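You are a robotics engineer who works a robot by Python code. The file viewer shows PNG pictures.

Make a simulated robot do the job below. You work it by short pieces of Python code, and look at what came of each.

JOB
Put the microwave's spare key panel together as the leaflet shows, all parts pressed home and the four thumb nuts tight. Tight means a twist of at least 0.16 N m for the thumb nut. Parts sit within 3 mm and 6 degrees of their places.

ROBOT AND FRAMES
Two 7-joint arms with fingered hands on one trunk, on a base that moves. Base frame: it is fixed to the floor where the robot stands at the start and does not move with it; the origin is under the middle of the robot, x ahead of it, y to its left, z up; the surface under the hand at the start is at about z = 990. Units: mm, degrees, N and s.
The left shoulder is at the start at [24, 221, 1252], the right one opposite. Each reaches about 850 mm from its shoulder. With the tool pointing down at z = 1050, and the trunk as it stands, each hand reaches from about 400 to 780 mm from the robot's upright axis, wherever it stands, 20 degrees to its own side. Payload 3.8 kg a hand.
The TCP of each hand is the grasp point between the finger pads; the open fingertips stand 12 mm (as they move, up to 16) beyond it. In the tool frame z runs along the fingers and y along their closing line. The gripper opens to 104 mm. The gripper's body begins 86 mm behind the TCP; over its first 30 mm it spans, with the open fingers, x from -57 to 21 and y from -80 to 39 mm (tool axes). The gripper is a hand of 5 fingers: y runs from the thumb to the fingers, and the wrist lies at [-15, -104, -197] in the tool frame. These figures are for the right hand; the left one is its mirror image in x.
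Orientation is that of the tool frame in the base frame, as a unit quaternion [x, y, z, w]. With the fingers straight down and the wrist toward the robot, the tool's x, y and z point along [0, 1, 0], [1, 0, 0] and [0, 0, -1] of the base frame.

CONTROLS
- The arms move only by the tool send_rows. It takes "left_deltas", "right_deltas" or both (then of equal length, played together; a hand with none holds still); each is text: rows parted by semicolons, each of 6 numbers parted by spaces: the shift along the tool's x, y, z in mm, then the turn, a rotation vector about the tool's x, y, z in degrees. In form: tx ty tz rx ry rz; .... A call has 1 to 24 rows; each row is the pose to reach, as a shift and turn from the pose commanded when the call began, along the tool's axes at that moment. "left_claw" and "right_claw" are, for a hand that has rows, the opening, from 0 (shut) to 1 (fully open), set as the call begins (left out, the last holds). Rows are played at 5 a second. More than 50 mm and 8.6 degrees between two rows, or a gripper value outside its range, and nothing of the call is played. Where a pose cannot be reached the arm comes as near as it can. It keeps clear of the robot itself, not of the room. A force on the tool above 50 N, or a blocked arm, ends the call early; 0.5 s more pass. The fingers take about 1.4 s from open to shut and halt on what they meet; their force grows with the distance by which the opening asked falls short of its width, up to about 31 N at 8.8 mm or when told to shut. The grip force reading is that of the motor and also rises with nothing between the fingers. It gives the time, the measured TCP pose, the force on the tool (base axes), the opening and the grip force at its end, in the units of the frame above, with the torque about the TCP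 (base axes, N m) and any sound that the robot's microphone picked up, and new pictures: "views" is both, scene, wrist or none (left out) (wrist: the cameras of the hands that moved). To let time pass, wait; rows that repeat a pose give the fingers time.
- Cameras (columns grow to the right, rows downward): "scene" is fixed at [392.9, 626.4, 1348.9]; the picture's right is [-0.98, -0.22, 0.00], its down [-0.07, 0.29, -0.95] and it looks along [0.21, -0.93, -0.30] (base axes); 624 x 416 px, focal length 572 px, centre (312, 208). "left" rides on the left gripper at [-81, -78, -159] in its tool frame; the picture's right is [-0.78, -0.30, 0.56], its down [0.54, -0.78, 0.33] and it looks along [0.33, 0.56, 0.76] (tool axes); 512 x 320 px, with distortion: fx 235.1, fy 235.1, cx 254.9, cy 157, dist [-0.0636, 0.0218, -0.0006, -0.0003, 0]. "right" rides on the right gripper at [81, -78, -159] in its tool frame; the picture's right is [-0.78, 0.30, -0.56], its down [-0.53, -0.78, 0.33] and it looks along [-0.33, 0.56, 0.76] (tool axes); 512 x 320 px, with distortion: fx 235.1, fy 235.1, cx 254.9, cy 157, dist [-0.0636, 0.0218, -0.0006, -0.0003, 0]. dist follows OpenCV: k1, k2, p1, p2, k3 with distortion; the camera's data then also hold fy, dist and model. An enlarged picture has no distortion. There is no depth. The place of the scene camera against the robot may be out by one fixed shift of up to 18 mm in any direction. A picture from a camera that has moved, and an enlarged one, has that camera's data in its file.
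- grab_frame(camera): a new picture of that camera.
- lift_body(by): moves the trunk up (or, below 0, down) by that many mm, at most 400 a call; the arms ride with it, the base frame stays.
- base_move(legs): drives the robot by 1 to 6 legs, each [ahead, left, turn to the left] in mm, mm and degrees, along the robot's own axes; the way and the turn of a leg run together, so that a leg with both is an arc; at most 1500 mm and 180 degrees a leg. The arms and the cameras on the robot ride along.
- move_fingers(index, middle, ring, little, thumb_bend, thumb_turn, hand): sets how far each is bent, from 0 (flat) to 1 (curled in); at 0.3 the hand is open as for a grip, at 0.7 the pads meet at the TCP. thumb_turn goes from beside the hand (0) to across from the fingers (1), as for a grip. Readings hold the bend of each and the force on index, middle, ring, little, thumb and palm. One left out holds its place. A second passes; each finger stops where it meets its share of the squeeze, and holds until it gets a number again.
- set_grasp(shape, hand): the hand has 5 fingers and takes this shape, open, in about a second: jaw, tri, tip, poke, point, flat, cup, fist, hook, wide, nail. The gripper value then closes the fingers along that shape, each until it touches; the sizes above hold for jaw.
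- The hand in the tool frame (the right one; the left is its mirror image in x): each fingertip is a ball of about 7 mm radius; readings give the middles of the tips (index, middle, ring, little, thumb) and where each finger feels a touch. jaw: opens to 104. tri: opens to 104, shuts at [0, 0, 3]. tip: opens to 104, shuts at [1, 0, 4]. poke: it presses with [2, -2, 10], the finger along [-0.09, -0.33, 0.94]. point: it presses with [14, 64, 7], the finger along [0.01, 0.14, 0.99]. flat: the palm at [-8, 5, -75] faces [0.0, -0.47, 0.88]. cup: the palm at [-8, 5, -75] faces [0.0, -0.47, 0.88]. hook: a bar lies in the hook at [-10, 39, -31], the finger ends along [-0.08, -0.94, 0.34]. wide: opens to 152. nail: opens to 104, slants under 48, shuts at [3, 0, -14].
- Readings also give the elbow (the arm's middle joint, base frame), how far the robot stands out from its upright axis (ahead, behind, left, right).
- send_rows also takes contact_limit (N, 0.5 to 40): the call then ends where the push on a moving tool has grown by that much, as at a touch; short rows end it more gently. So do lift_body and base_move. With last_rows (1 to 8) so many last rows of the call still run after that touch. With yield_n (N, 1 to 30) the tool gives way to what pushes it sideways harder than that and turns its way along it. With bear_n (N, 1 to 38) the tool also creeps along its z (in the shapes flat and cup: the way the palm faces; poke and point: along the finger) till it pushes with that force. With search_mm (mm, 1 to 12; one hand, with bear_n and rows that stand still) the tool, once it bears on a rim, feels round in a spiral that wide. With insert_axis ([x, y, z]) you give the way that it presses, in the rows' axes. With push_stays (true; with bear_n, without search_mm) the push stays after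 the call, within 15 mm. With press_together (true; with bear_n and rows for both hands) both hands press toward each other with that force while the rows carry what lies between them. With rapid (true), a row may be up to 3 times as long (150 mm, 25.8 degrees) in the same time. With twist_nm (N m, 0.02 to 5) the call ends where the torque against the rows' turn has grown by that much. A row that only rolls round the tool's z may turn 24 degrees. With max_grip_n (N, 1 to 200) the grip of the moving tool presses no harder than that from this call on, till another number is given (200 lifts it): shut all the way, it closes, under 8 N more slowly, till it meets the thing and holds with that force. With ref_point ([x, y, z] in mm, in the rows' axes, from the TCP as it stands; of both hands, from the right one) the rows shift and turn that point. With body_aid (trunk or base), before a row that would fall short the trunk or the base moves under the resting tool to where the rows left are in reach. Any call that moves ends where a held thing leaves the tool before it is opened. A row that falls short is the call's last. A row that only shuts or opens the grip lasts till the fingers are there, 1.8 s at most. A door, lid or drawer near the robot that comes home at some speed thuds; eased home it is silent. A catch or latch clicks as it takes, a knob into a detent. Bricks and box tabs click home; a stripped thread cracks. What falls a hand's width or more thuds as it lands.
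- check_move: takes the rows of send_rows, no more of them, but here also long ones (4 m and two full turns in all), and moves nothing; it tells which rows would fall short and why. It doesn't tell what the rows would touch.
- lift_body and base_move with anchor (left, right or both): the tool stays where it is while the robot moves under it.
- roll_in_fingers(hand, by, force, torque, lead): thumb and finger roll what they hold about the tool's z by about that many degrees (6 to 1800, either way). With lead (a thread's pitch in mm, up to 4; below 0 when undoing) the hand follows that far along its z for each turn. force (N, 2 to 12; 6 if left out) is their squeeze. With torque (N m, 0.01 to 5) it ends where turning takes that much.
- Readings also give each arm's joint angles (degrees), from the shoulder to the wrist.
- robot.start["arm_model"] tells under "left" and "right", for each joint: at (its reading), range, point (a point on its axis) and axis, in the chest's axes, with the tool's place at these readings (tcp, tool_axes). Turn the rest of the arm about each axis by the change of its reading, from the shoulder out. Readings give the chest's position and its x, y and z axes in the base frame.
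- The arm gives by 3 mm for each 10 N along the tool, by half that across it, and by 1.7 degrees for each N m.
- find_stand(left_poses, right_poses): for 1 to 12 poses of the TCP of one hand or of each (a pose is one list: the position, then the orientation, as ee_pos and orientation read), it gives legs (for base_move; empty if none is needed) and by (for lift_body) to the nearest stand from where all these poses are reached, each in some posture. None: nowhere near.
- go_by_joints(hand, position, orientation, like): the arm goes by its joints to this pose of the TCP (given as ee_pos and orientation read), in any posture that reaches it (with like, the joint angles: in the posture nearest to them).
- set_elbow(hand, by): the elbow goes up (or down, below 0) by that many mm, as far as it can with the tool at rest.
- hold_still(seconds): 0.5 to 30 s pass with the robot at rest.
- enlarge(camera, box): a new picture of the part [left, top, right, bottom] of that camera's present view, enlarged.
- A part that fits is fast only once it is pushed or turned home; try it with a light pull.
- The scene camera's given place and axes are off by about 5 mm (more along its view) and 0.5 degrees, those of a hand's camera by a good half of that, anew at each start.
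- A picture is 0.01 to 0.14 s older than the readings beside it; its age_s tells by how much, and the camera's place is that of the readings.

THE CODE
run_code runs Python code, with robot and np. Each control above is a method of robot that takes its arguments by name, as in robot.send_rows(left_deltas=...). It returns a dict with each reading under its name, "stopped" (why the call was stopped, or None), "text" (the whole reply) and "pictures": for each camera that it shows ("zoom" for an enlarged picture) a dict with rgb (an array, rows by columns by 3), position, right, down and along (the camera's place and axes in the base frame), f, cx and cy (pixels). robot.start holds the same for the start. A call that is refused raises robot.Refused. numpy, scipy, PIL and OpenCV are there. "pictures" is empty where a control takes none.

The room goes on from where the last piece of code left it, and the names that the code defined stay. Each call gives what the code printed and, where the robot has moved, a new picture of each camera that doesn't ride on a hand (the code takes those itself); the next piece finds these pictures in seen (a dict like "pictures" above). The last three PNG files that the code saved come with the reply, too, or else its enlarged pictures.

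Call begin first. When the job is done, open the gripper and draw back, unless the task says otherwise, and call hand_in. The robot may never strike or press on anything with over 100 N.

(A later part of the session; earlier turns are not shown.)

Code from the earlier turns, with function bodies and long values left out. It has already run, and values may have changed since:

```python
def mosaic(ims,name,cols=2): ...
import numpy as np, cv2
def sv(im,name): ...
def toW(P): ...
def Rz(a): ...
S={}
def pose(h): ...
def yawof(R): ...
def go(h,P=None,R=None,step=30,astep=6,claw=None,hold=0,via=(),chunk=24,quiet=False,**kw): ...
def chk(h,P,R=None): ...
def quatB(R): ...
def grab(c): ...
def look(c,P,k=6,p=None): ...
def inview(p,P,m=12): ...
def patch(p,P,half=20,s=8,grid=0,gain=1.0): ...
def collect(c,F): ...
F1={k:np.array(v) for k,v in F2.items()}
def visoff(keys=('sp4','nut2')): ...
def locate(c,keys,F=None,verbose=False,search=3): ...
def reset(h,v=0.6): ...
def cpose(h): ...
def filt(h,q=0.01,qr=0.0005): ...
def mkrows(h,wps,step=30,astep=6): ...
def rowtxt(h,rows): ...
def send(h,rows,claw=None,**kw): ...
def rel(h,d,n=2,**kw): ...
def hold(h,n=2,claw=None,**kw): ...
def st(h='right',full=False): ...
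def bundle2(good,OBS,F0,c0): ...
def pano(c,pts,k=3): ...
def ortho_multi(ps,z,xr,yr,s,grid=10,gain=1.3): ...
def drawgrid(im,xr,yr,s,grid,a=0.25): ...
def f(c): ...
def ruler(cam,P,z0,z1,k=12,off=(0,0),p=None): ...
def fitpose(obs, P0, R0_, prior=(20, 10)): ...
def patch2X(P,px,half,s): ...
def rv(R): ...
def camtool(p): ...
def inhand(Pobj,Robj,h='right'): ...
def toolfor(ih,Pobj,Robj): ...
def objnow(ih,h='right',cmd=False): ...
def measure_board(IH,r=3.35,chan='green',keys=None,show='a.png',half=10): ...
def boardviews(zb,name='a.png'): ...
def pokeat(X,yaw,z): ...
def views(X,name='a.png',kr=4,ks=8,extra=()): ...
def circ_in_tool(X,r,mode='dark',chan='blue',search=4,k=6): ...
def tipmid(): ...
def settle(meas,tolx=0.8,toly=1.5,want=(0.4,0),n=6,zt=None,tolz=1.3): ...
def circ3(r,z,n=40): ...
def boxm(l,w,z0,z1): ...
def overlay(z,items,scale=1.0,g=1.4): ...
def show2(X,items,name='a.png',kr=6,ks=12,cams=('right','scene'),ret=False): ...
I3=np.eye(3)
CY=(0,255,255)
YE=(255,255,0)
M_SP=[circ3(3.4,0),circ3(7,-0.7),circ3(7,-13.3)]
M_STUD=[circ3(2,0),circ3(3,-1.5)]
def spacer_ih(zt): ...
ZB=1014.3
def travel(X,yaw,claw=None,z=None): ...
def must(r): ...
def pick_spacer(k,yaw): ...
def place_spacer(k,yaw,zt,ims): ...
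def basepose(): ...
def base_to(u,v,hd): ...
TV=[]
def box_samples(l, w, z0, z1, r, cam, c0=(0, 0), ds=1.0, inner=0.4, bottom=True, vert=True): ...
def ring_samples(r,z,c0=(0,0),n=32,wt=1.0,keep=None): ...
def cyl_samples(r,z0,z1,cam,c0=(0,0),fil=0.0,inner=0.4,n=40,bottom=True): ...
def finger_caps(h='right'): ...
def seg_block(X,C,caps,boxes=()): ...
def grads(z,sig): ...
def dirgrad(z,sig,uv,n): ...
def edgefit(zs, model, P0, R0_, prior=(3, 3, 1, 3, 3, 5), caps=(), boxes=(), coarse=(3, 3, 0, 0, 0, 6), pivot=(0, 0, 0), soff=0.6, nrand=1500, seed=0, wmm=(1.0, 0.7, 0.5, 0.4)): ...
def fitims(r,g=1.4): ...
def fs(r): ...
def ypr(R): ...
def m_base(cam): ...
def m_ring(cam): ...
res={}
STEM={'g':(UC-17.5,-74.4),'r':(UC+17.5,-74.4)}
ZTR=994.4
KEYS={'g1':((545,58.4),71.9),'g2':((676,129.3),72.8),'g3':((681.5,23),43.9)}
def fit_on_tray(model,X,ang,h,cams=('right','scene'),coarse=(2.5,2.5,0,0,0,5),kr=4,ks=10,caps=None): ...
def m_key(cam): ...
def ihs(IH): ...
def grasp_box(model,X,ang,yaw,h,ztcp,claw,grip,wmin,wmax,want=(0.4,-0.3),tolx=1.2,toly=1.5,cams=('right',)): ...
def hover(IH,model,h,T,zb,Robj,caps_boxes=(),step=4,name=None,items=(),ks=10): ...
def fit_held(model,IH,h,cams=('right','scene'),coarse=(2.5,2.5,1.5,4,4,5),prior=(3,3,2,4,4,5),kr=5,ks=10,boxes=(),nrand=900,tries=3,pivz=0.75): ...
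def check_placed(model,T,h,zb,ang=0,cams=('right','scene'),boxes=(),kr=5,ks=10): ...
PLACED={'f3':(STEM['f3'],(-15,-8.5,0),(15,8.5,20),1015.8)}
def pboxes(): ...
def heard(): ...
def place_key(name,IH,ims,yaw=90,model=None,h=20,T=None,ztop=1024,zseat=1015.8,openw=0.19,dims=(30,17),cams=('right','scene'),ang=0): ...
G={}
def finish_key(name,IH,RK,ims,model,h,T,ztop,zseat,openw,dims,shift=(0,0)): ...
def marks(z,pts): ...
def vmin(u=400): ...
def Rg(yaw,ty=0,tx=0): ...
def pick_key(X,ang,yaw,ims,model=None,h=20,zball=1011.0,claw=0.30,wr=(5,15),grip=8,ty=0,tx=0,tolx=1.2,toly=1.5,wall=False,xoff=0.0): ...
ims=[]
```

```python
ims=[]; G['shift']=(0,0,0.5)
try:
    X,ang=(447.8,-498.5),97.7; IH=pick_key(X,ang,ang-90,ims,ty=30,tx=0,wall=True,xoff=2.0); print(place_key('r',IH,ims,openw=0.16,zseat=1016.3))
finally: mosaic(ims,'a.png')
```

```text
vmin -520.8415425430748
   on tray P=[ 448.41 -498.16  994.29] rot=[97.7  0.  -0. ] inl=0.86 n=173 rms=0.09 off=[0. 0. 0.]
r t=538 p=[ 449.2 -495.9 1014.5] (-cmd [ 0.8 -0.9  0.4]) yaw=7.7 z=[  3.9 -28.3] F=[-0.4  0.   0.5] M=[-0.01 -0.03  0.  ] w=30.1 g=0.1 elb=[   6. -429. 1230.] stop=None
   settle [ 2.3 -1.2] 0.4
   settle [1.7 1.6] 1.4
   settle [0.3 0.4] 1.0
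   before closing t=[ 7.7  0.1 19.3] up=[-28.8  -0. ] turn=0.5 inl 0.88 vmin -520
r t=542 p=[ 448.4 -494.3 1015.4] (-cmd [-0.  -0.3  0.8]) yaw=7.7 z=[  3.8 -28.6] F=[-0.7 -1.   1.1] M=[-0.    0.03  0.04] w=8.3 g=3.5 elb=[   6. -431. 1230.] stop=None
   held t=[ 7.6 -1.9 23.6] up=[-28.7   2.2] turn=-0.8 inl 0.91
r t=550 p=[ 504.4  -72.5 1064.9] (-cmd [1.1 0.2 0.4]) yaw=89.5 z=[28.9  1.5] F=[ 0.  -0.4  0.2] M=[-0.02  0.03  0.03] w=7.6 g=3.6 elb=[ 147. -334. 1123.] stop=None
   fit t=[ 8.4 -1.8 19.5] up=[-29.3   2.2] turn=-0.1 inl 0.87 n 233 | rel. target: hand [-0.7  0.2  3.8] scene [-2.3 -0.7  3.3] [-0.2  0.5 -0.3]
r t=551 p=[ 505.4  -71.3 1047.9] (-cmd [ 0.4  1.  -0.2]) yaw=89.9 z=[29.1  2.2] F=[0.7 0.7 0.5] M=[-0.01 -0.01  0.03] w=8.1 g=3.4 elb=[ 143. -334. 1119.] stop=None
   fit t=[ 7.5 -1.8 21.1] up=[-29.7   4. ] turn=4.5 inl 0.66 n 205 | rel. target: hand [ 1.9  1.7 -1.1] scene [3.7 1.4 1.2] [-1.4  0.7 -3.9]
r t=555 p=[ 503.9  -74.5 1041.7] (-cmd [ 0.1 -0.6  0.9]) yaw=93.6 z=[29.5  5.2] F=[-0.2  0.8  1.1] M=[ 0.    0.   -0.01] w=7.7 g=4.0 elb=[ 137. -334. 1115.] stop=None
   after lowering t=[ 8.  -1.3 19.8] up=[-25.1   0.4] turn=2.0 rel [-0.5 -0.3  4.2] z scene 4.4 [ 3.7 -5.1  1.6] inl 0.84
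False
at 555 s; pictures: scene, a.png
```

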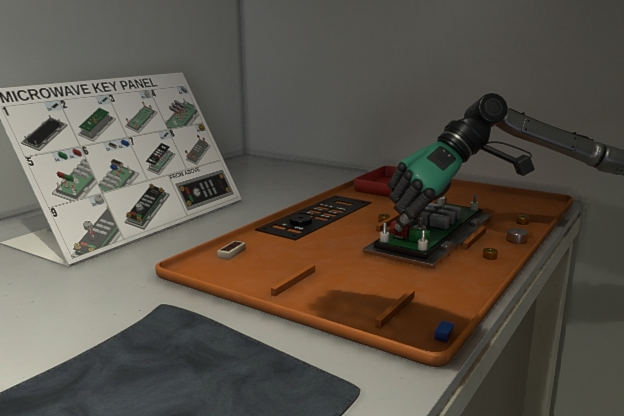

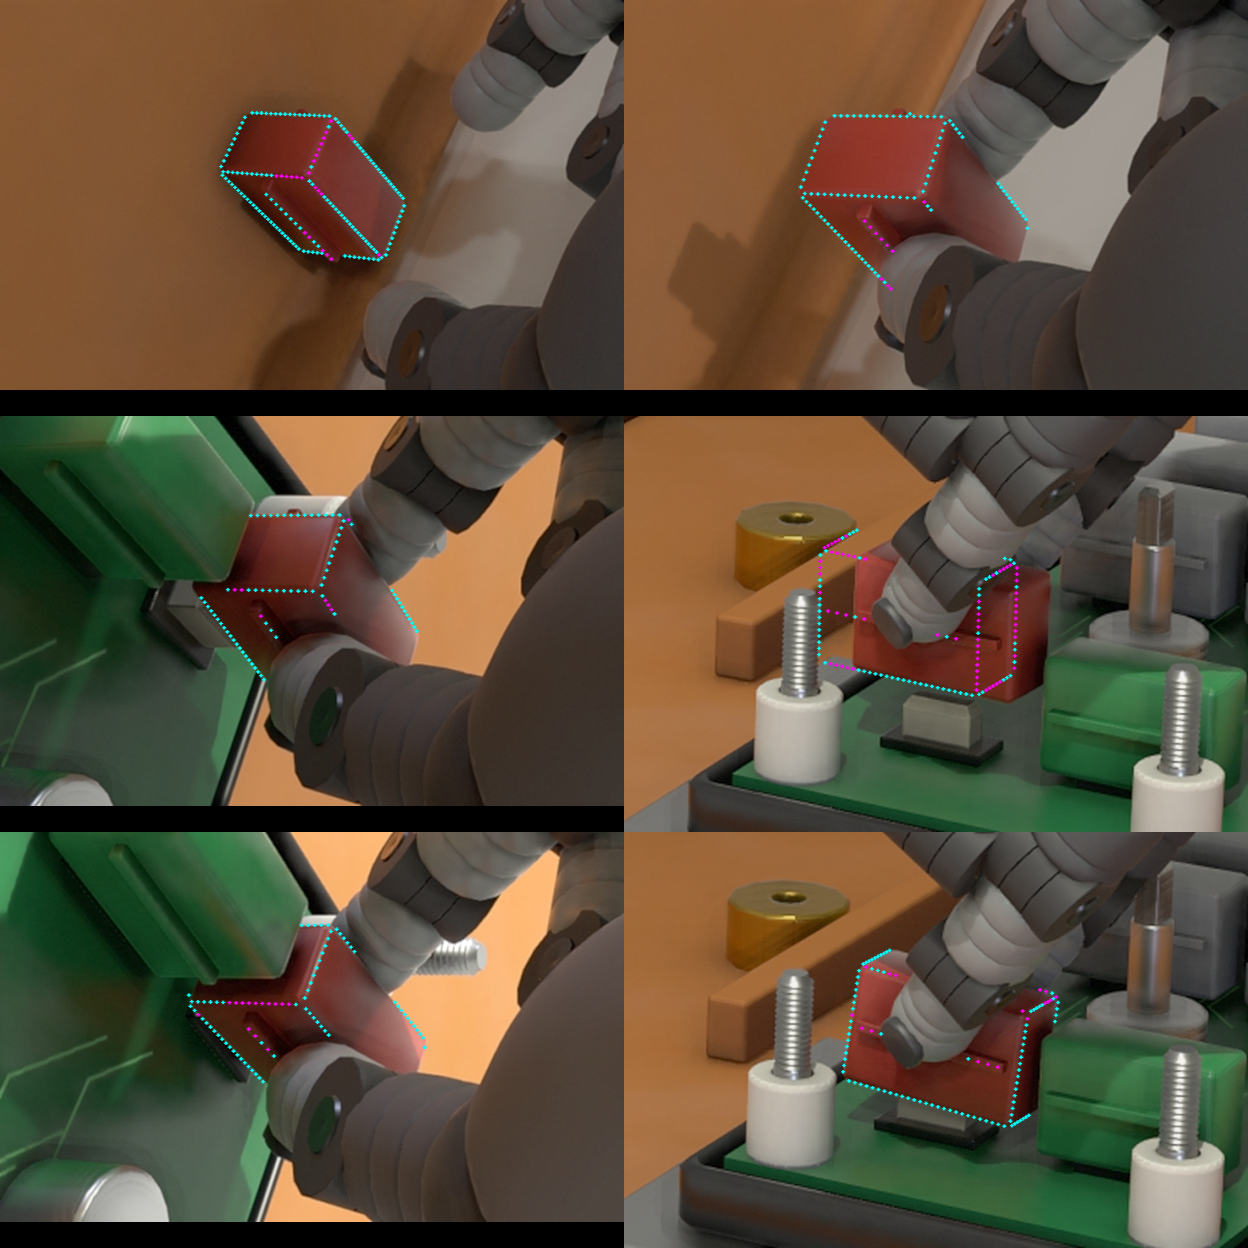

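```python
IH=G['IH']; RK=G['RK']; T=STEM['r']
P,R=toolfor(IH,[T[0]-0.3,T[1],1020.8],RK); go('right',P,R,step=0.8,astep=1.0,contact_limit=5,hold=1)
r=fit_held(m_key,IH,20,boxes=pboxes(),coarse=(2,2,1.5,4,5,4)); print(ihs(r['IH']),(r['P']-[T[0],T[1],1016.3]).round(1),r['x'][6:9],rv(r['R']@RK.T).round(1),r['inl']); mosaic(fitims(r),'a.png')
```

```text
r t=557 p=[ 506.5  -71.7 1043.3] (-cmd [0.5 0.8 0.9]) yaw=91.8 z=[24.9  1.2] F=[-0.4  0.7  0.2] M=[-0.01 -0.01  0.02] w=9.5 g=3.7 elb=[ 159. -324. 1123.] stop=None
t=[ 8.7 -4.1 19.5] up=[-27.2   0.8] turn=0.3 [-0.4 -1.8  5.7] [-0.16 -0.06 -0.57] [-0.4  2.6  1.5] 0.8647342995169082
at 557 s; pictures: scene, a.png
```

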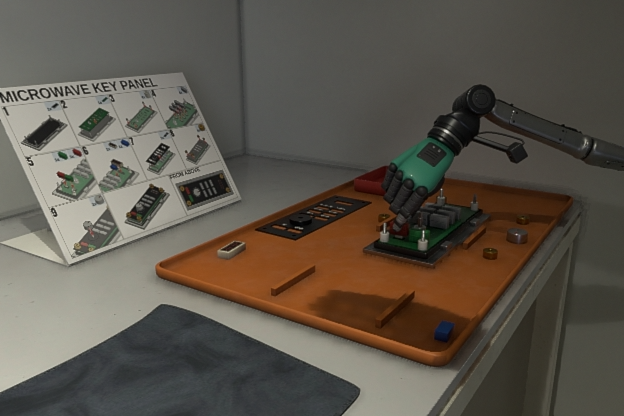

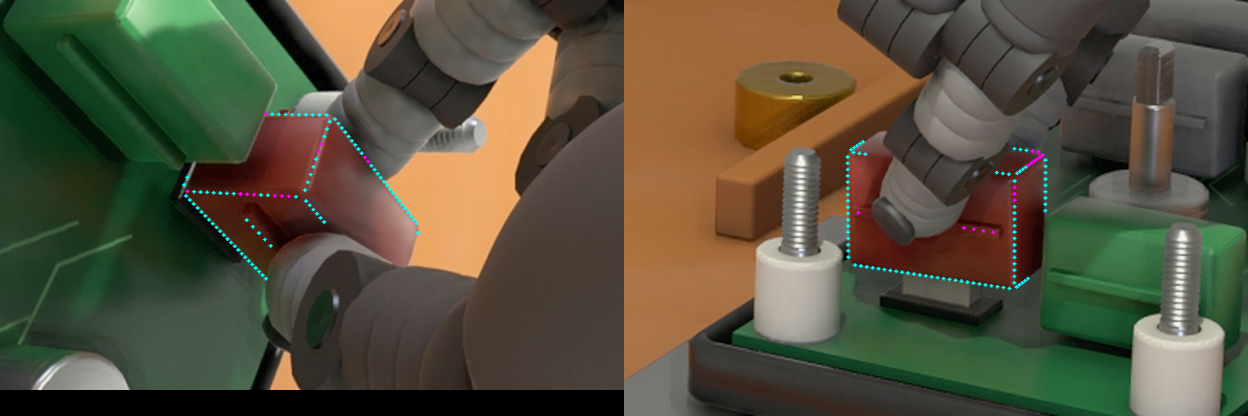

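```python
IH2=r['IH']; IH=((IH[0]*0.35+IH2[0]*0.65),IH2[1])
P,R=toolfor(IH,[T[0]-0.3,T[1]-0.3,1018.3],RK); go('right',P,R,step=0.6,astep=0.8,contact_limit=4,hold=1)
r=fit_held(m_key,IH,20,boxes=pboxes(),coarse=(2,2,1.5,4,4,4)); print(ihs(r['IH']),(r['P']-[T[0],T[1],1016.3]).round(1),r['x'][6:9],rv(r['R']@RK.T).round(1),r['inl']); mosaic(fitims(r),'a.png')
```

```text
r t=559 p=[ 505.1  -72.7 1039.7] (-cmd [-0.4 -1.2  0.1]) yaw=90.3 z=[27.3  0.6] F=[-0.3  0.1  0.2] M=[ 0.02  0.02 -0.02] w=10.3 g=3.9 elb=[ 149. -326. 1120.] stop=None
t=[ 8.  -0.9 18.3] up=[-26.8   2.6] turn=0.9 [-0.9  0.4  3.5] [-0.45 -0.15 -0.79] [-2.1 -0.6 -0.5] 0.8478260869565217
at 559 s; pictures: scene, a.png
```

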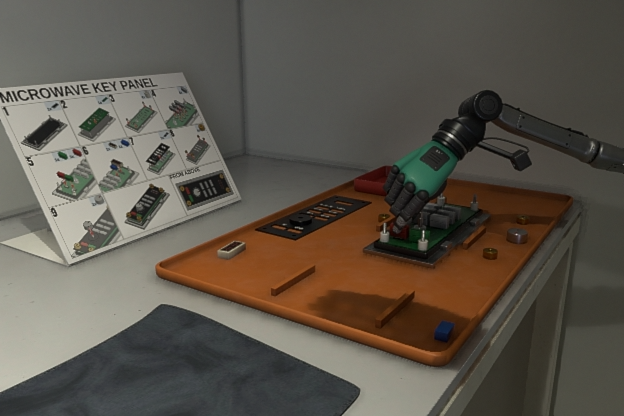

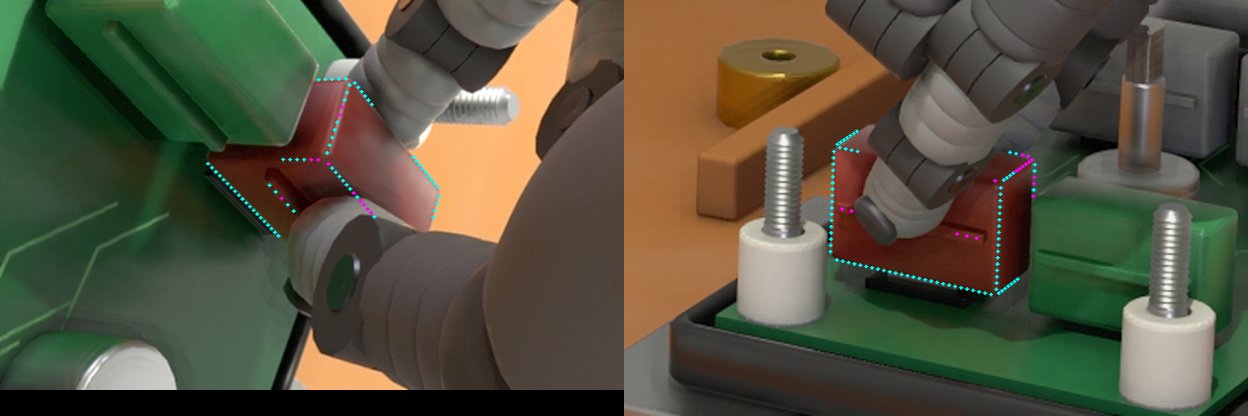

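```python
p,R=cpose('right'); go('right',p+[0,0,-7],None,step=0.6,contact_limit=9,hold=1); print(heard())
if heard():
    Fz=toW(S['right_contact_force'])[2]; p,R=cpose('right'); go('right',p+[0,0,np.clip(0.4*Fz,0,4)],None,step=1.5,quiet=True)
    hold('right',3,claw=0.16)
    p,R=cpose('right'); must(go('right',p+[0,0,9],None,step=1.5,contact_limit=8))
    p,R=cpose('right'); must(go('right',[p[0],p[1],1075],None,step=6,contact_limit=6,quiet=True))
    r=check_placed(m_key,T,20,1016.3,boxes=pboxes()); mosaic(fitims(r),'a.png')
    PLACED['r']=(T,(-15,-8.5,0),(15,8.5,20),1016.3)
```

```text
r t=562 p=[ 505.8  -72.5 1037. ] (-cmd [ 0.3 -1.   4.4]) yaw=90.2 z=[27.4  0.8] F=[ 0.6 -0.6  5.7] M=[ 0.01 -0.01 -0.03] w=8.5 g=8.0 elb=[ 145. -325. 1119.] stop=None
   | heard: snap
['heard: snap']
r t=566 p=[ 506.3  -71.8 1044.8] (-cmd [ 0.6 -0.1  0.7]) yaw=90.1 z=[27.3  0.8] F=[-0.3  1.   1.4] M=[ 0.06  0.01 -0.02] w=16.5 g=0.0 elb=[ 149. -327. 1120.] stop=None
   placed: hand [-0.5 -0.   0.2] scene [-0.8 -0.3  0.2] rot [ 1.   0.4 -0.8] inl 0.83
at 567 s; pictures: scene, a.png
```

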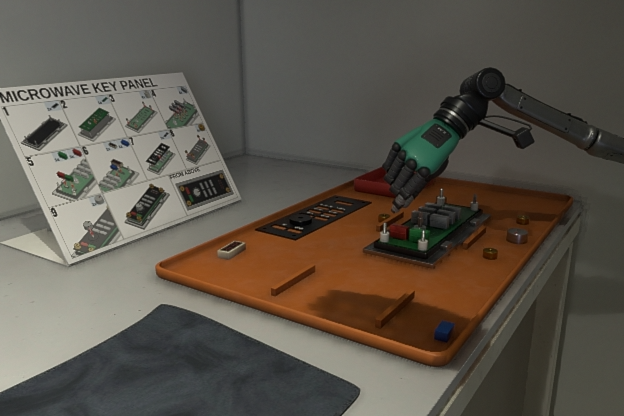

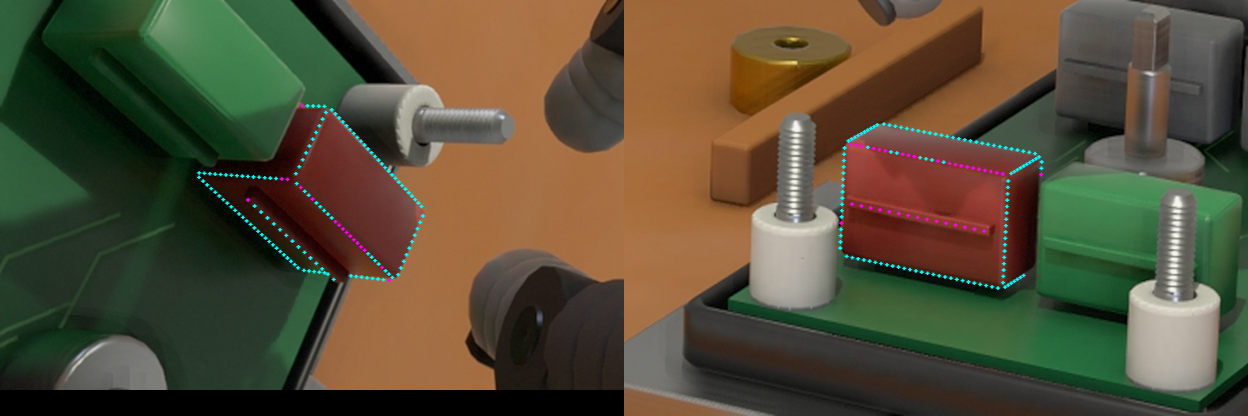

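```python
print(chk('right',(344,150,1008),90).split('\n')[0])
travel((420,60),80,claw=0.42)
go('right',(400,130,1060),90,step=25,hold=1); st('right',True)
grab('right'); z=look('right',(344,150,1002),4)
a=drawgrid(patch(z,(344,150,1006.8),25,10,gain=1.4),(319,369),(125,175),10,5)
def m_box(l,w,h,r): return lambda cam: box_samples(l,w,0,h,r,cam,inner=0.4)
grab('scene'); zs=look('scene',(344,150,1001),12)
best=[]
for l,w,h in [(26,17,12),(26,17,13),(26,18,12),(27,17,12),(25,17,12),(26,16,12),(27,18,12),(27,18,13),(28,18,12),(28,17,12)]:
    r=edgefit([z,zs],m_box(l,w,h,0.8),[344,150,ZTR],Rz(90),prior=(3,3,0.6,0.1,0.1,5),coarse=(3,3,0,0,0,6),nrand=400); best.append((r['inl'],l,w,h,r)); print(l,w,h,fs(r))
r=max(best,key=lambda t:t[0])[4]; mosaic(fitims(r)+[a],'a.png')
```

```text
every row is in reach
r t=571 p=[ 400.1  130.2 1059.1] (-cmd [ 0.1  0.2 -0.7]) yaw=90.0 z=[-0.4  0.2] F=[-1.3  0.5 -0.5] M=[-0.01 -0.01 -0.02] w=41.9 g=0.1 elb=[ 223. -213. 1128.] stop=None
r t=571 p=[ 400.1  130.2 1059.1] (-cmd [ 0.1  0.2 -0.7]) yaw=90.0 z=[-0.4  0.2] F=[-1.3  0.5 -0.5] M=[-0.01 -0.01 -0.02] w=41.9 g=0.1 elb=[ 223. -213. 1128.] stop=None
   q=[62.4, 18.5, -50.8, 90.9, 79.0, -84.2, -30.9] ff=[0.0, 0.0, 0.1, 0.0, 0.1, 0.0] tips=[[0.1, 28.9, 4.4], [-9.0, -4.3, -47.0], [-25.1, -6.9, -55.2], [-35.8, -7.5, -62.1], [0.4, -28.8, 2.6]]
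26 17 12 P=[341.76 148.06 994.25] rot=[93.2 -0.  -0. ] inl=0.66 n=276 rms=0.12 off=[-0.11 -0.27  0.13]
26 17 13 P=[341.3  147.79 994.43] rot=[93.8  0.  -0. ] inl=0.67 n=282 rms=0.13 off=[ 0.12 -0.05  0.04]
26 18 12 P=[340.89 148.6  994.65] rot=[94.2 -0.  -0. ] inl=0.64 n=282 rms=0.13 off=[-0.14 -0.15  0.19]
27 17 12 P=[341.7  148.21 994.44] rot=[92.8 -0.  -0. ] inl=0.71 n=282 rms=0.13 off=[-0.14 -0.35  0.21]
25 17 12 P=[341.92 149.53 994.54] rot=[93.4  0.  -0. ] inl=0.70 n=270 rms=0.10 off=[-0.66 -0.48  0.31]
26 16 12 P=[341.7  148.03 994.66] rot=[93.7 -0.  -0. ] inl=0.77 n=270 rms=0.11 off=[ 0.12  0.11 -0.04]
27 18 12 P=[340.84 148.05 994.67] rot=[93.6  0.  -0. ] inl=0.59 n=288 rms=0.12 off=[-0.1  -0.1   0.19]
27 18 13 P=[340.68 147.83 994.48] rot=[93. -0. -0.] inl=0.64 n=294 rms=0.09 off=[-0.19 -0.13  0.08]
28 18 12 P=[340.76 147.64 994.76] rot=[93.3  0.   0. ] inl=0.66 n=294 rms=0.11 off=[-0.1  -0.08  0.3 ]
28 17 12 P=[341.46 147.71 994.59] rot=[92.3  0.  -0. ] inl=0.77 n=288 rms=0.13 off=[-0.11 -0.25  0.36]
at 571 s; pictures: scene, a.png
```

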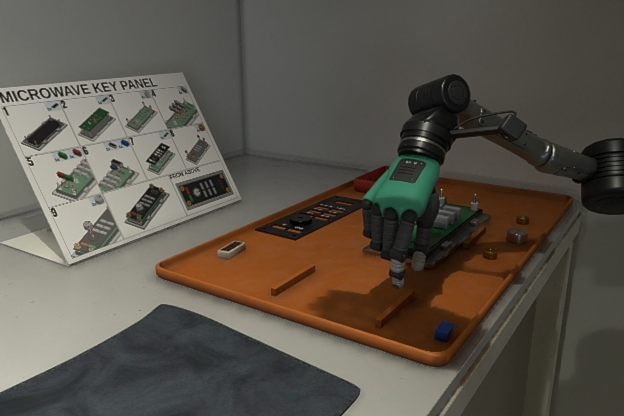

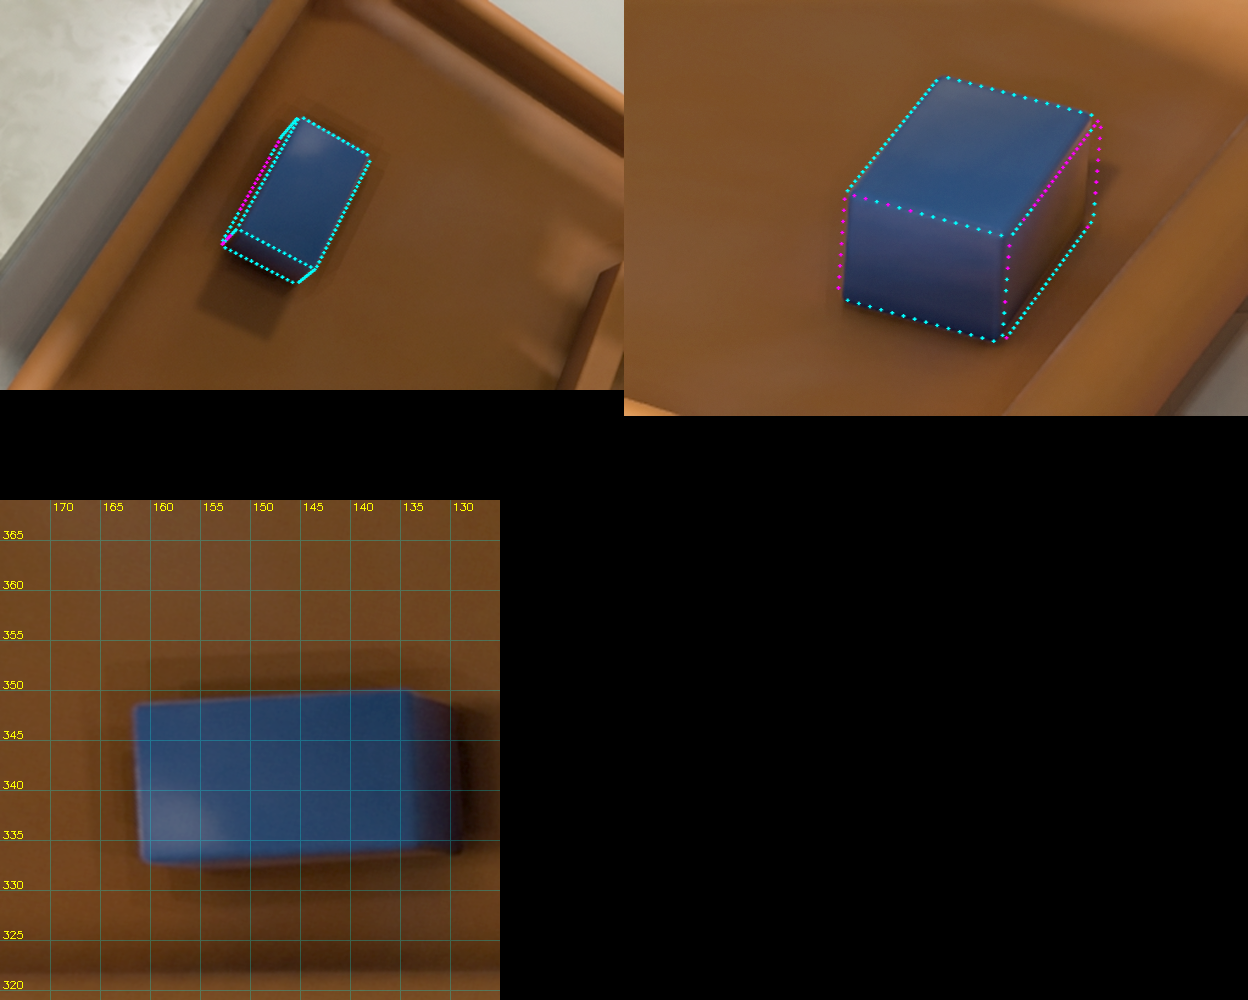

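```python
BLUE=((341.6,147.6),93.3)
go('right',(480,-60,1130),60,step=35,astep=7,claw=0.64)
base_to(-5,78,20)
print(chk('right',(341.6,147.6,1007),93).split('\n')[0]); print(chk('right',(724,88,1007),95)); print(chk('right',(724,88,1007),-85).split('\n')[0])
go('right',(690,60,1090),40,step=30,astep=7,hold=1)
grab('right'); z=look('right',(722,86,1002),4)
a=drawgrid(patch(z,(722,86,1007.4),35,8,gain=1.4),(687,757),(51,121),8,5); sv(a,'a.png')
grab('scene'); zs=look('scene',(722,86,1001),10)
```

```text
r t=573 p=[ 480.5  -61.9 1129.9] (-cmd [ 0.3 -1.2 -0.1]) yaw=60.1 z=[ 0.1 -0.1] F=[ 0.3  0.6 -0.1] M=[ 0.01 -0.03  0.01] w=67.2 g=0.2 elb=[ 193. -305. 1170.] stop=None
base [-1.02 78.51 19.6 ] None [602.0, 389.0, 558.0, 468.0]
r t=575 p=[ 553.2  120.4 1129.9] (-cmd [0. 0. 0.]) yaw=79.5 z=[ 0.  -0.1] F=[ 0.1 -0.5 -0.8] M=[0.   0.   0.03] w=67.2 g=0.1 elb=[ 362. -204. 1168.] stop=None
every row is in reach
right hand would fall short: row 2 (row 2: the arm is stretched; short by 43.0 mm and 4.0 degrees; the last pose is in reach with the trunk moved by -200.0 mm; with body_aid the robot looks for a place from which the rows are in reach)
right fingertips at the last pose, as now bent (base frame): [[719.0, -135.0, 1004.0], [716.0, -180.0, 1055.0], [730.0, -187.0, 1064.0], [741.0, -191.0, 1070.0], [697.0, -214.0, 1005.0]]
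right hand would fall short: row 7 (row 7: the arm is stretched; short by 29.0 mm and 22.0 degrees; no clear posture reaches the last pose from here; it does with the base 100.0 mm ahead and 0.0 to the left and the trunk moved by -150.0; with body_aid the robot looks for a place from which the rows are in reach)
r t=577 p=[ 691.1   60.7 1090.2] (-cmd [0.5 0.3 0.1]) yaw=40.2 z=[-0.2  0.2] F=[-0.   0.9  0.3] M=[-0.02  0.    0.  ] w=67.2 g=0.0 elb=[ 368. -197. 1173.] stop=None
at 577 s; pictures: scene, a.png
```

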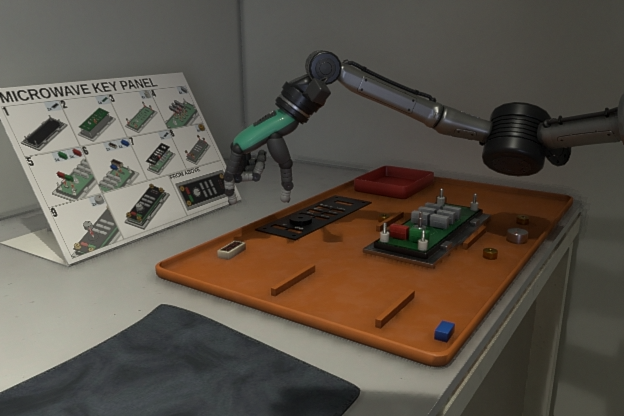

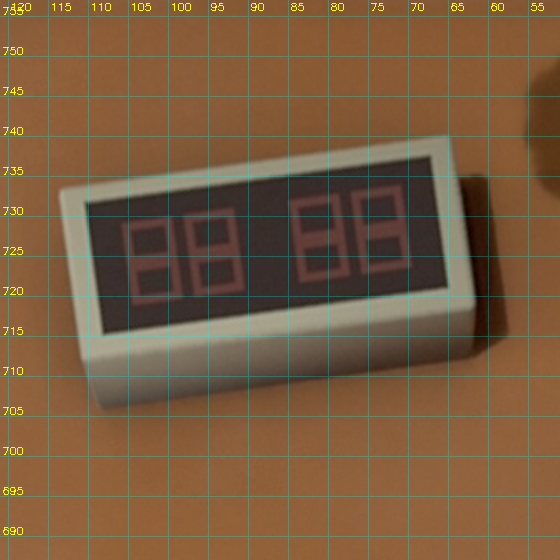

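```python
for l,w,h in [(50,22,13),(49,22,13),(50,21,13),(50,22,12),(49,21.5,13),(50,22,14)]:
    r=edgefit([z,zs],m_box(l,w,h,0.8),[726,87.6,ZTR],Rz(98),prior=(3,3,0.6,0.1,0.1,5),coarse=(2,2,0,0,0,2),nrand=300); print(l,w,h,fs(r))
print(chk('right',(726,87.6,1007),Rg(98,20)).split('\n')[0])
print(chk('right',(490,-267.6,1027),Rg(0,20)).split('\n')[0])
def m_disp(cam):
    s=box_samples(49.6,21.8,0,13,0.8,cam,inner=0.4)
    w=[]
    for t in np.arange(-21,21.1,1.0): w+=[[t,8.3,13,1,0,0,1],[t,-8.3,13,1,0,0,1]]
    for t in np.arange(-7.5,7.6,1.0): w+=[[21.8,t,13,0,1,0,1],[-21.8,t,13,0,1,0,1]]
    return np.vstack([s,np.array(w,float)])
r=edgefit([z,zs],m_disp,[726,87.6,ZTR],Rz(98),prior=(3,3,0.6,0.1,0.1,5),coarse=(2,2,0,0,0,2),nrand=300); print(fs(r)); mosaic(fitims(r),'a.png')
```

```text
50 22 13 P=[724.66  87.49 993.63] rot=[97.9 -0.   0. ] inl=0.94 n=427 rms=0.08 off=[0.79 0.48 0.1 ]
49 22 13 P=[724.1   87.49 994.44] rot=[97.9 -0.  -0. ] inl=0.86 n=421 rms=0.10 off=[ 0.77  0.67 -0.34]
50 21 13 P=[726.09  87.7  994.37] rot=[97.9 -0.   0. ] inl=0.82 n=422 rms=0.14 off=[-0.63 -0.44 -1.05]
50 22 12 P=[726.45  87.75 994.89] rot=[97.9  0.  -0. ] inl=0.97 n=422 rms=0.09 off=[-0.58 -0.1  -0.48]
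49 21.5 13 P=[724.48  87.51 994.44] rot=[97.8 -0.  -0. ] inl=0.84 n=421 rms=0.13 off=[ 0.34  0.71 -0.35]
50 22 14 P=[726.39  87.73 993.65] rot=[97.7 -0.1 -0. ] inl=0.64 n=432 rms=0.13 off=[-0.3  -0.45  0.31]
every row is in reach
every row is in reach
P=[726.33  87.74 994.51] rot=[97.8  0.  -0. ] inl=0.97 n=663 rms=0.08 off=[-0.68  0.12 -0.81]
at 577 s; pictures: scene, a.png
```

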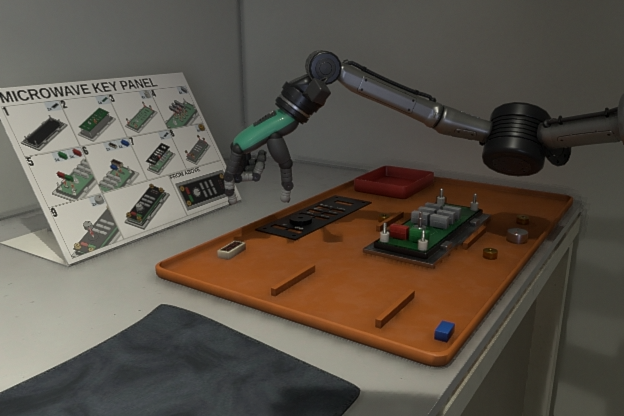

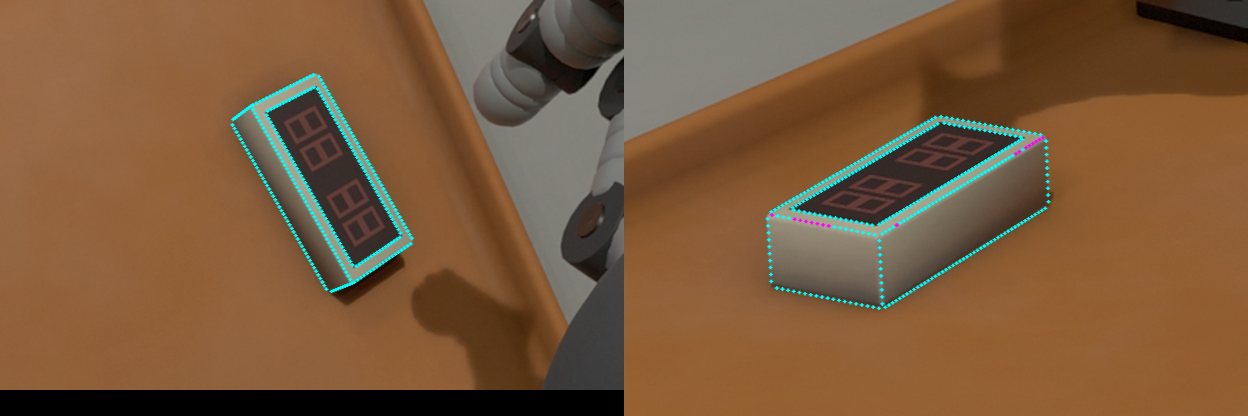

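```python
def m_disp(cam):
    s=box_samples(49.8,21.9,0,12.7,0.8,cam,inner=0.4)
    w=[]
    for t in np.arange(-21,21.1,1.0): w+=[[t,8.3,12.9,1,0,0,1],[t,-8.3,12.9,1,0,0,1]]
    for t in np.arange(-7.5,7.6,1.0): w+=[[21.8,t,12.9,0,1,0,1],[-21.8,t,12.9,0,1,0,1]]
    return np.vstack([s,np.array(w,float)])
_must=must
def must(r):
    if r['stopped'] and G.get('touch_ok') and 'force on the tool changed' in r['stopped'] and pose('right')[0][2]<G['touch_ok']: return
    _must(r)
fit_held.__defaults__=(('right','scene'),(2.5,2.5,1.5,4,4,5),(3,3,2,4,4,5),4,10,(),900,3,0.75)
ims=[]; G['touch_ok']=1009
try: IH=pick_key((726,87.7),97.8,97.8,ims,model=m_disp,h=12.7,zball=1003.6,claw=0.64,wr=(42,53),ty=20,xoff=1.0,tolx=1.5,toly=2); st('right',True)
finally: mosaic(ims,'a.png')
```

```text
on tray P=[727.1   88.75 994.64] rot=[97.7 -0.  -0. ] inl=0.84 n=346 rms=0.07 off=[0. 0. 0.]
r t=583 p=[ 725.8   89.1 1007.5] (-cmd [0.3 0.2 0.5]) yaw=97.5 z=[19.6  2.5] F=[ 0.  -1.2  0.9] M=[0.03 0.03 0.03] w=67.1 g=0.1 elb=[ 376. -129. 1170.] stop=None
   settle [ 2.4 -0.1] 0.7
   settle [-1.2  0.4] -0.1
   before closing t=[ 2.   0.1 13.9] up=[-19.8  -0.2] turn=89.8 inl 0.92 vmin -179
r t=586 p=[ 723.4   88.  1006.7] (-cmd [-0.8 -0.5 -0.2]) yaw=97.6 z=[19.7  2.5] F=[-1.3  0.4  0.8] M=[ 0.07  0.02 -0.02] w=45.3 g=8.3 elb=[ 374. -131. 1171.] stop=None
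   held t=[ 2.2 -1.3 13.2] up=[-19.8  -1.3] turn=89.7 inl 0.97
r t=588 p=[ 725.    88.3 1064.3] (-cmd [ 0.7 -0.2 -0.6]) yaw=97.6 z=[19.5  2.4] F=[-0.  -0.4 -0.6] M=[ 0.01 -0.04  0.02] w=44.4 g=7.7 elb=[ 381. -138. 1194.] stop=None
   q=[74.8, 25.9, -40.3, 43.6, 78.2, -75.9, -79.7] ff=[7.6, 0.0, 0.0, 0.0, 7.6, 0.0] tips=[[-1.0, 29.3, 3.6], [-9.5, -1.8, -59.3], [-25.2, -5.3, -65.8], [-36.5, -6.1, -70.9], [-0.1, -31.4, 2.9]]
at 588 s; pictures: scene, a.png
```

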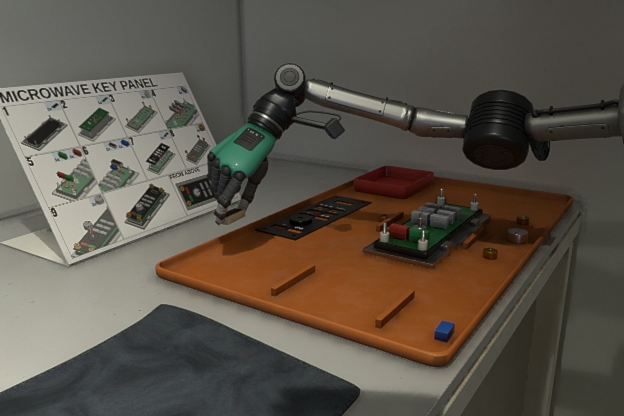

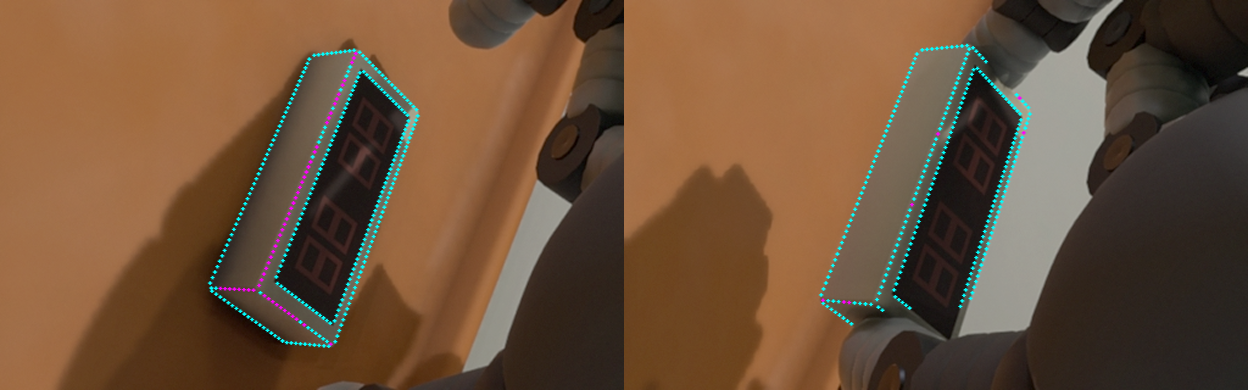

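```python
G['touch_ok']=None
T=(490.0,-267.8); RK=Rz(0); h=12.7
P,R=toolfor(IH,[T[0],T[1],1045],RK); print(yawof(R)); travel(P,R)
IH,r=hover(IH,m_disp,h,T,1045,RK,step=12,caps_boxes=pboxes()); ims=fitims(r)
M_S1=boxm(32,5.5,0,5)+boxm(29,2.5,6.5,6.5)[:1]; M_S2=boxm(15.5,5.5,0,5)+boxm(12.5,2.5,6.5,6.5)[:1]
ims+=show2((490,-255,1020),[(M_S1,(T[0],T[1],ZB),I3,YE),(M_S2,(490,-239.8,ZB),I3,YE),(M_STUD,F1['st3'],I3,CY),(M_STUD,F1['st4'],I3,CY),(M_SP,[*F1['st3'][:2],1028.3],I3,CY),(M_SP,[*F1['st4'][:2],1028.3],I3,CY)],kr=3,ks=8,ret=True)[0]
mosaic(ims,'a.png')
```

```text
-0.7546315320016453
r t=593 p=[ 490.9 -266.3 1057.5] (-cmd [-0.5 -0.6 -0.4]) yaw=-0.4 z=[ -1.5 -19.7] F=[-0.2 -0.1  0.1] M=[ 0.   -0.03  0.01] w=44.1 g=7.9 elb=[ 140. -394. 1361.] stop=None
   fit t=[ 1.3 -1.5 12.5] up=[-20.6   0. ] turn=89.4 inl 0.96 n 546 | rel. target: hand [-0.9 -1.6  0.4] scene [-0.2 -1.3 -1. ] [1.  1.4 0.2]
at 593 s; pictures: scene, a.png
```

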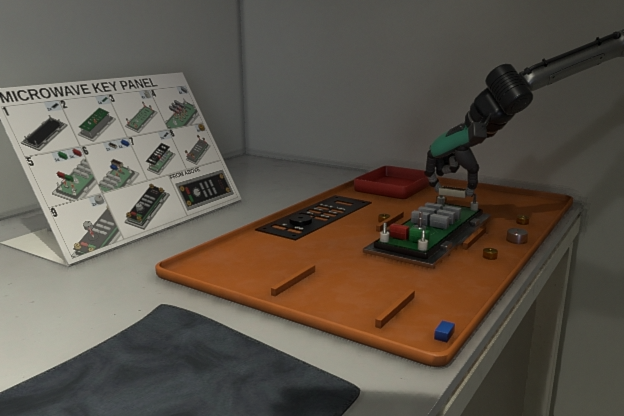

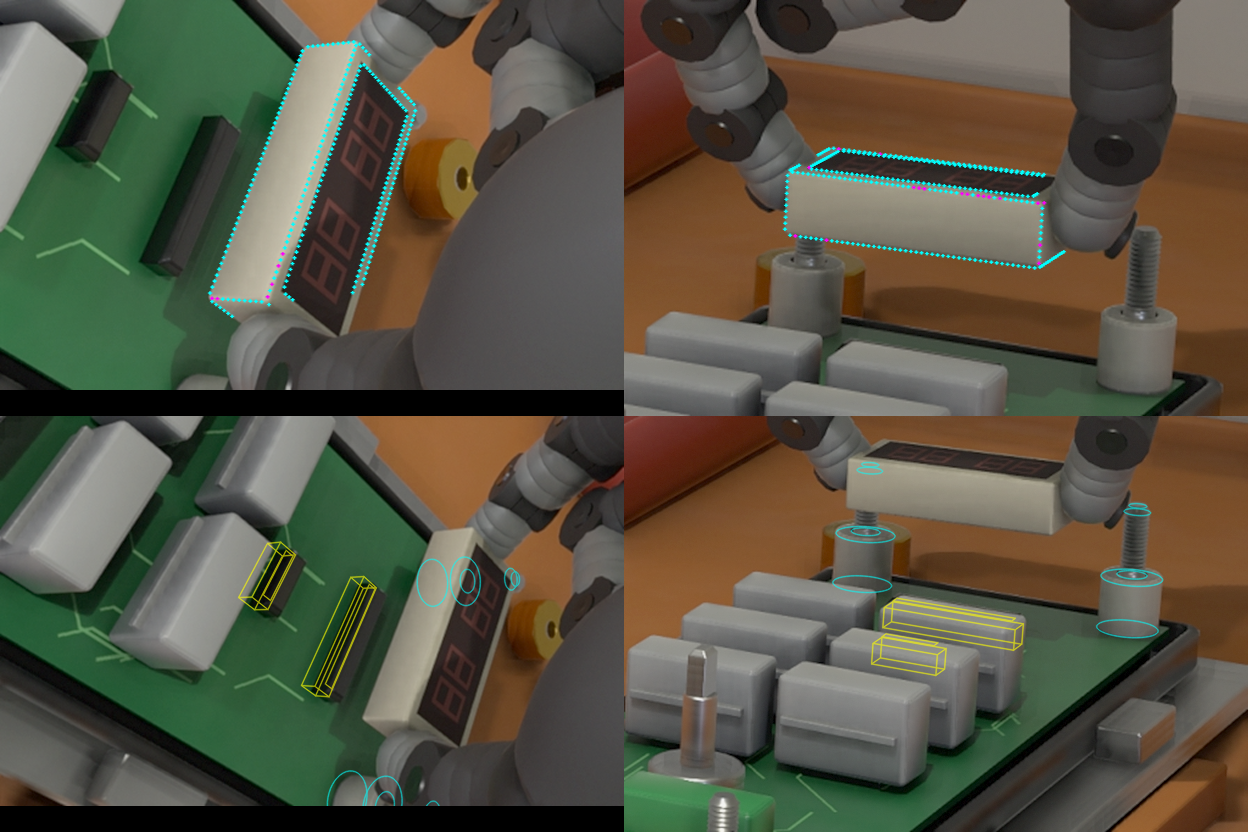

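```python
ims=[]
def m_sock(l,w): return lambda cam: box_samples(l,w,0,5,0.1,cam,inner=0,vert=False)
for vi in (0,1):
    t=TV[vi]
    for nm,X,l in (('blue',(490.4,-240.6),16),('disp',(490.4,-268.8),32)):
        X3=np.array([X[0],X[1],ZB]); c=[z for z in t if inview(z,X3,20)]
        if not c: continue
        r=edgefit(c,m_sock(l,6),X3,I3,prior=(2,2,0.01,0.01,0.01,0.5),coarse=(2,2,0,0,0,0),nrand=300); print(vi,nm,fs(r))
        if vi==1: ims+=fitims(r)[:2]
    print({k[1]:v.round(2) for k,v in res.items() if k[0]==vi and k[1] in('n3','f3')})
mosaic(ims,'a.png')
# the present picture
grab('right'); z=look('right',(490,-245,1020),3)
for nm,X,l in (('blue',(490.4,-242),16),('disp',(490.4,-270),32)):
    r=edgefit([z],m_sock(l,6),[X[0],X[1],ZB],I3,prior=(3,3,0.01,0.01,0.01,0.5),coarse=(3,3,0,0,0,0),nrand=400); print(nm,fs(r))
for k in ('n3','f3','n2'):
    r=edgefit([z],m_key,[*STEM[k],1016.5],I3,prior=(3,3,0.01,0.3,0.3,2),coarse=(3,3,0,0,0,2),nrand=400,boxes=[b for kk,b in zip(PLACED,pboxes()) if kk!=k]); print(k,r['P']-[*STEM[k],1016.5],r['inl'])
```

```text
0 blue P=[ 489.85 -240.54 1014.3 ] rot=[-0.1 -0.   0. ] inl=0.99 n=106 rms=0.09 off=[0. 0. 0.]
0 disp P=[ 489.65 -268.41 1014.3 ] rot=[0. 0. 0.] inl=0.99 n=80 rms=0.11 off=[0. 0. 0.]
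{'n3': array([ 472.42, -217.53, 1014.3 ]), 'f3': array([ 507.26, -217.26, 1014.3 ])}
1 blue P=[ 490.54 -241.39 1014.3 ] rot=[0. 0. 0.] inl=0.99 n=132 rms=0.05 off=[0. 0. 0.]
1 disp P=[ 490.62 -269.48 1014.3 ] rot=[-0. -0.  0.] inl=1.00 n=213 rms=0.10 off=[0. 0. 0.]
{'n3': array([ 472.99, -218.96, 1014.3 ]), 'f3': array([ 508.16, -218.92, 1014.3 ])}
blue P=[ 490.09 -243.41 1014.3 ] rot=[0. 0. 0.] inl=1.00 n=36 rms=0.07 off=[0. 0. 0.]
disp P=[ 490.23 -271.74 1014.3 ] rot=[-0. -0.  0.] inl=0.85 n=68 rms=0.16 off=[0. 0. 0.]
n3 [-0.32 -2.08  0.  ] 0.9378531073446328
f3 [-0.2  -1.97  0.  ] 0.9712230215827338
n2 [-0.42 -2.03  0.  ] 0.9421965317919075
at 593 s; pictures: a.png
```

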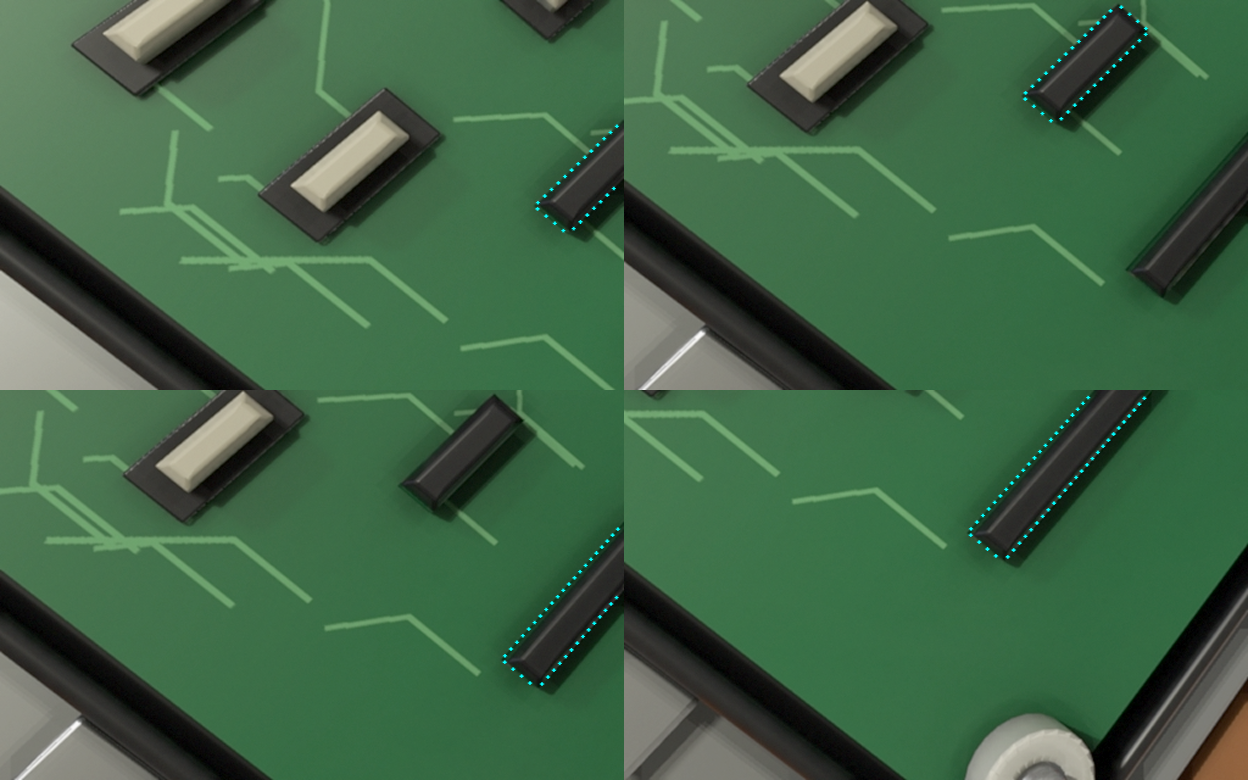

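```python
T=(490.05,-268.4)
IH1,r=hover(IH,m_disp,h,T,1024,RK,step=4,caps_boxes=pboxes()); ims=fitims(r)
IH=(0.6*IH1[0]+0.4*IH[0],IH1[1])
P,R=toolfor(IH,[T[0],T[1],1023],RK); go('right',P,R,step=1,astep=1,quiet=True)
P,R=toolfor(IH,[T[0],T[1],1016.5],RK); go('right',P,R,step=0.6,contact_limit=3.5)
r=fit_held(m_disp,IH,h,boxes=pboxes()); print(ihs(r['IH']),(r['P']-[T[0],T[1],ZB]).round(1),r['x'][6:9],rv(r['R']@RK.T).round(1),r['inl']); ims+=fitims(r); mosaic(ims,'a.png')
```

```text
r t=595 p=[ 493.5 -265.6 1034.9] (-cmd [ 1.4 -0.4 -0.9]) yaw=-0.9 z=[ -0.5 -20.7] F=[ 0.4 -0.2 -0.2] M=[-0.03 -0.01  0.  ] w=44.1 g=8.5 elb=[ 149. -397. 1353.] stop=None
   fit t=[ 0.6 -2.5 12.6] up=[-20.4   0.1] turn=89.6 inl 0.88 n 494 | rel. target: hand [ 0.9 -1.1 -1. ] scene [ 1.2 -0.8 -2.3] [-0.3  0.2 -0.5]
r t=598 p=[ 490.6 -265.3 1031.1] (-cmd [-1.7 -0.5  0.1]) yaw=-0.4 z=[  0.  -20.5] F=[-0.6 -0.4  2.7] M=[0.02 0.02 0.02] w=43.6 g=8.3 elb=[ 148. -396. 1350.] stop=stopped in row 9 (right hand): the force on the tool changed by as much as was asked; the commanded pose now lies on the row's line, as far along as the tool got
   | stopped in row 9 (right hand): the force on the tool changed by as much as was asked; the commanded pose now lies on the row's line, as far along as the tool got
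t=[ 0.5 -1.1 10.7] up=[-12.7   0.8] turn=88.6 [-0.6 -0.3  6.6] [-0.03  0.42 -1.62] [-8.1  0.7  0.8] 0.8674242424242424
at 598 s; pictures: scene, a.png
```

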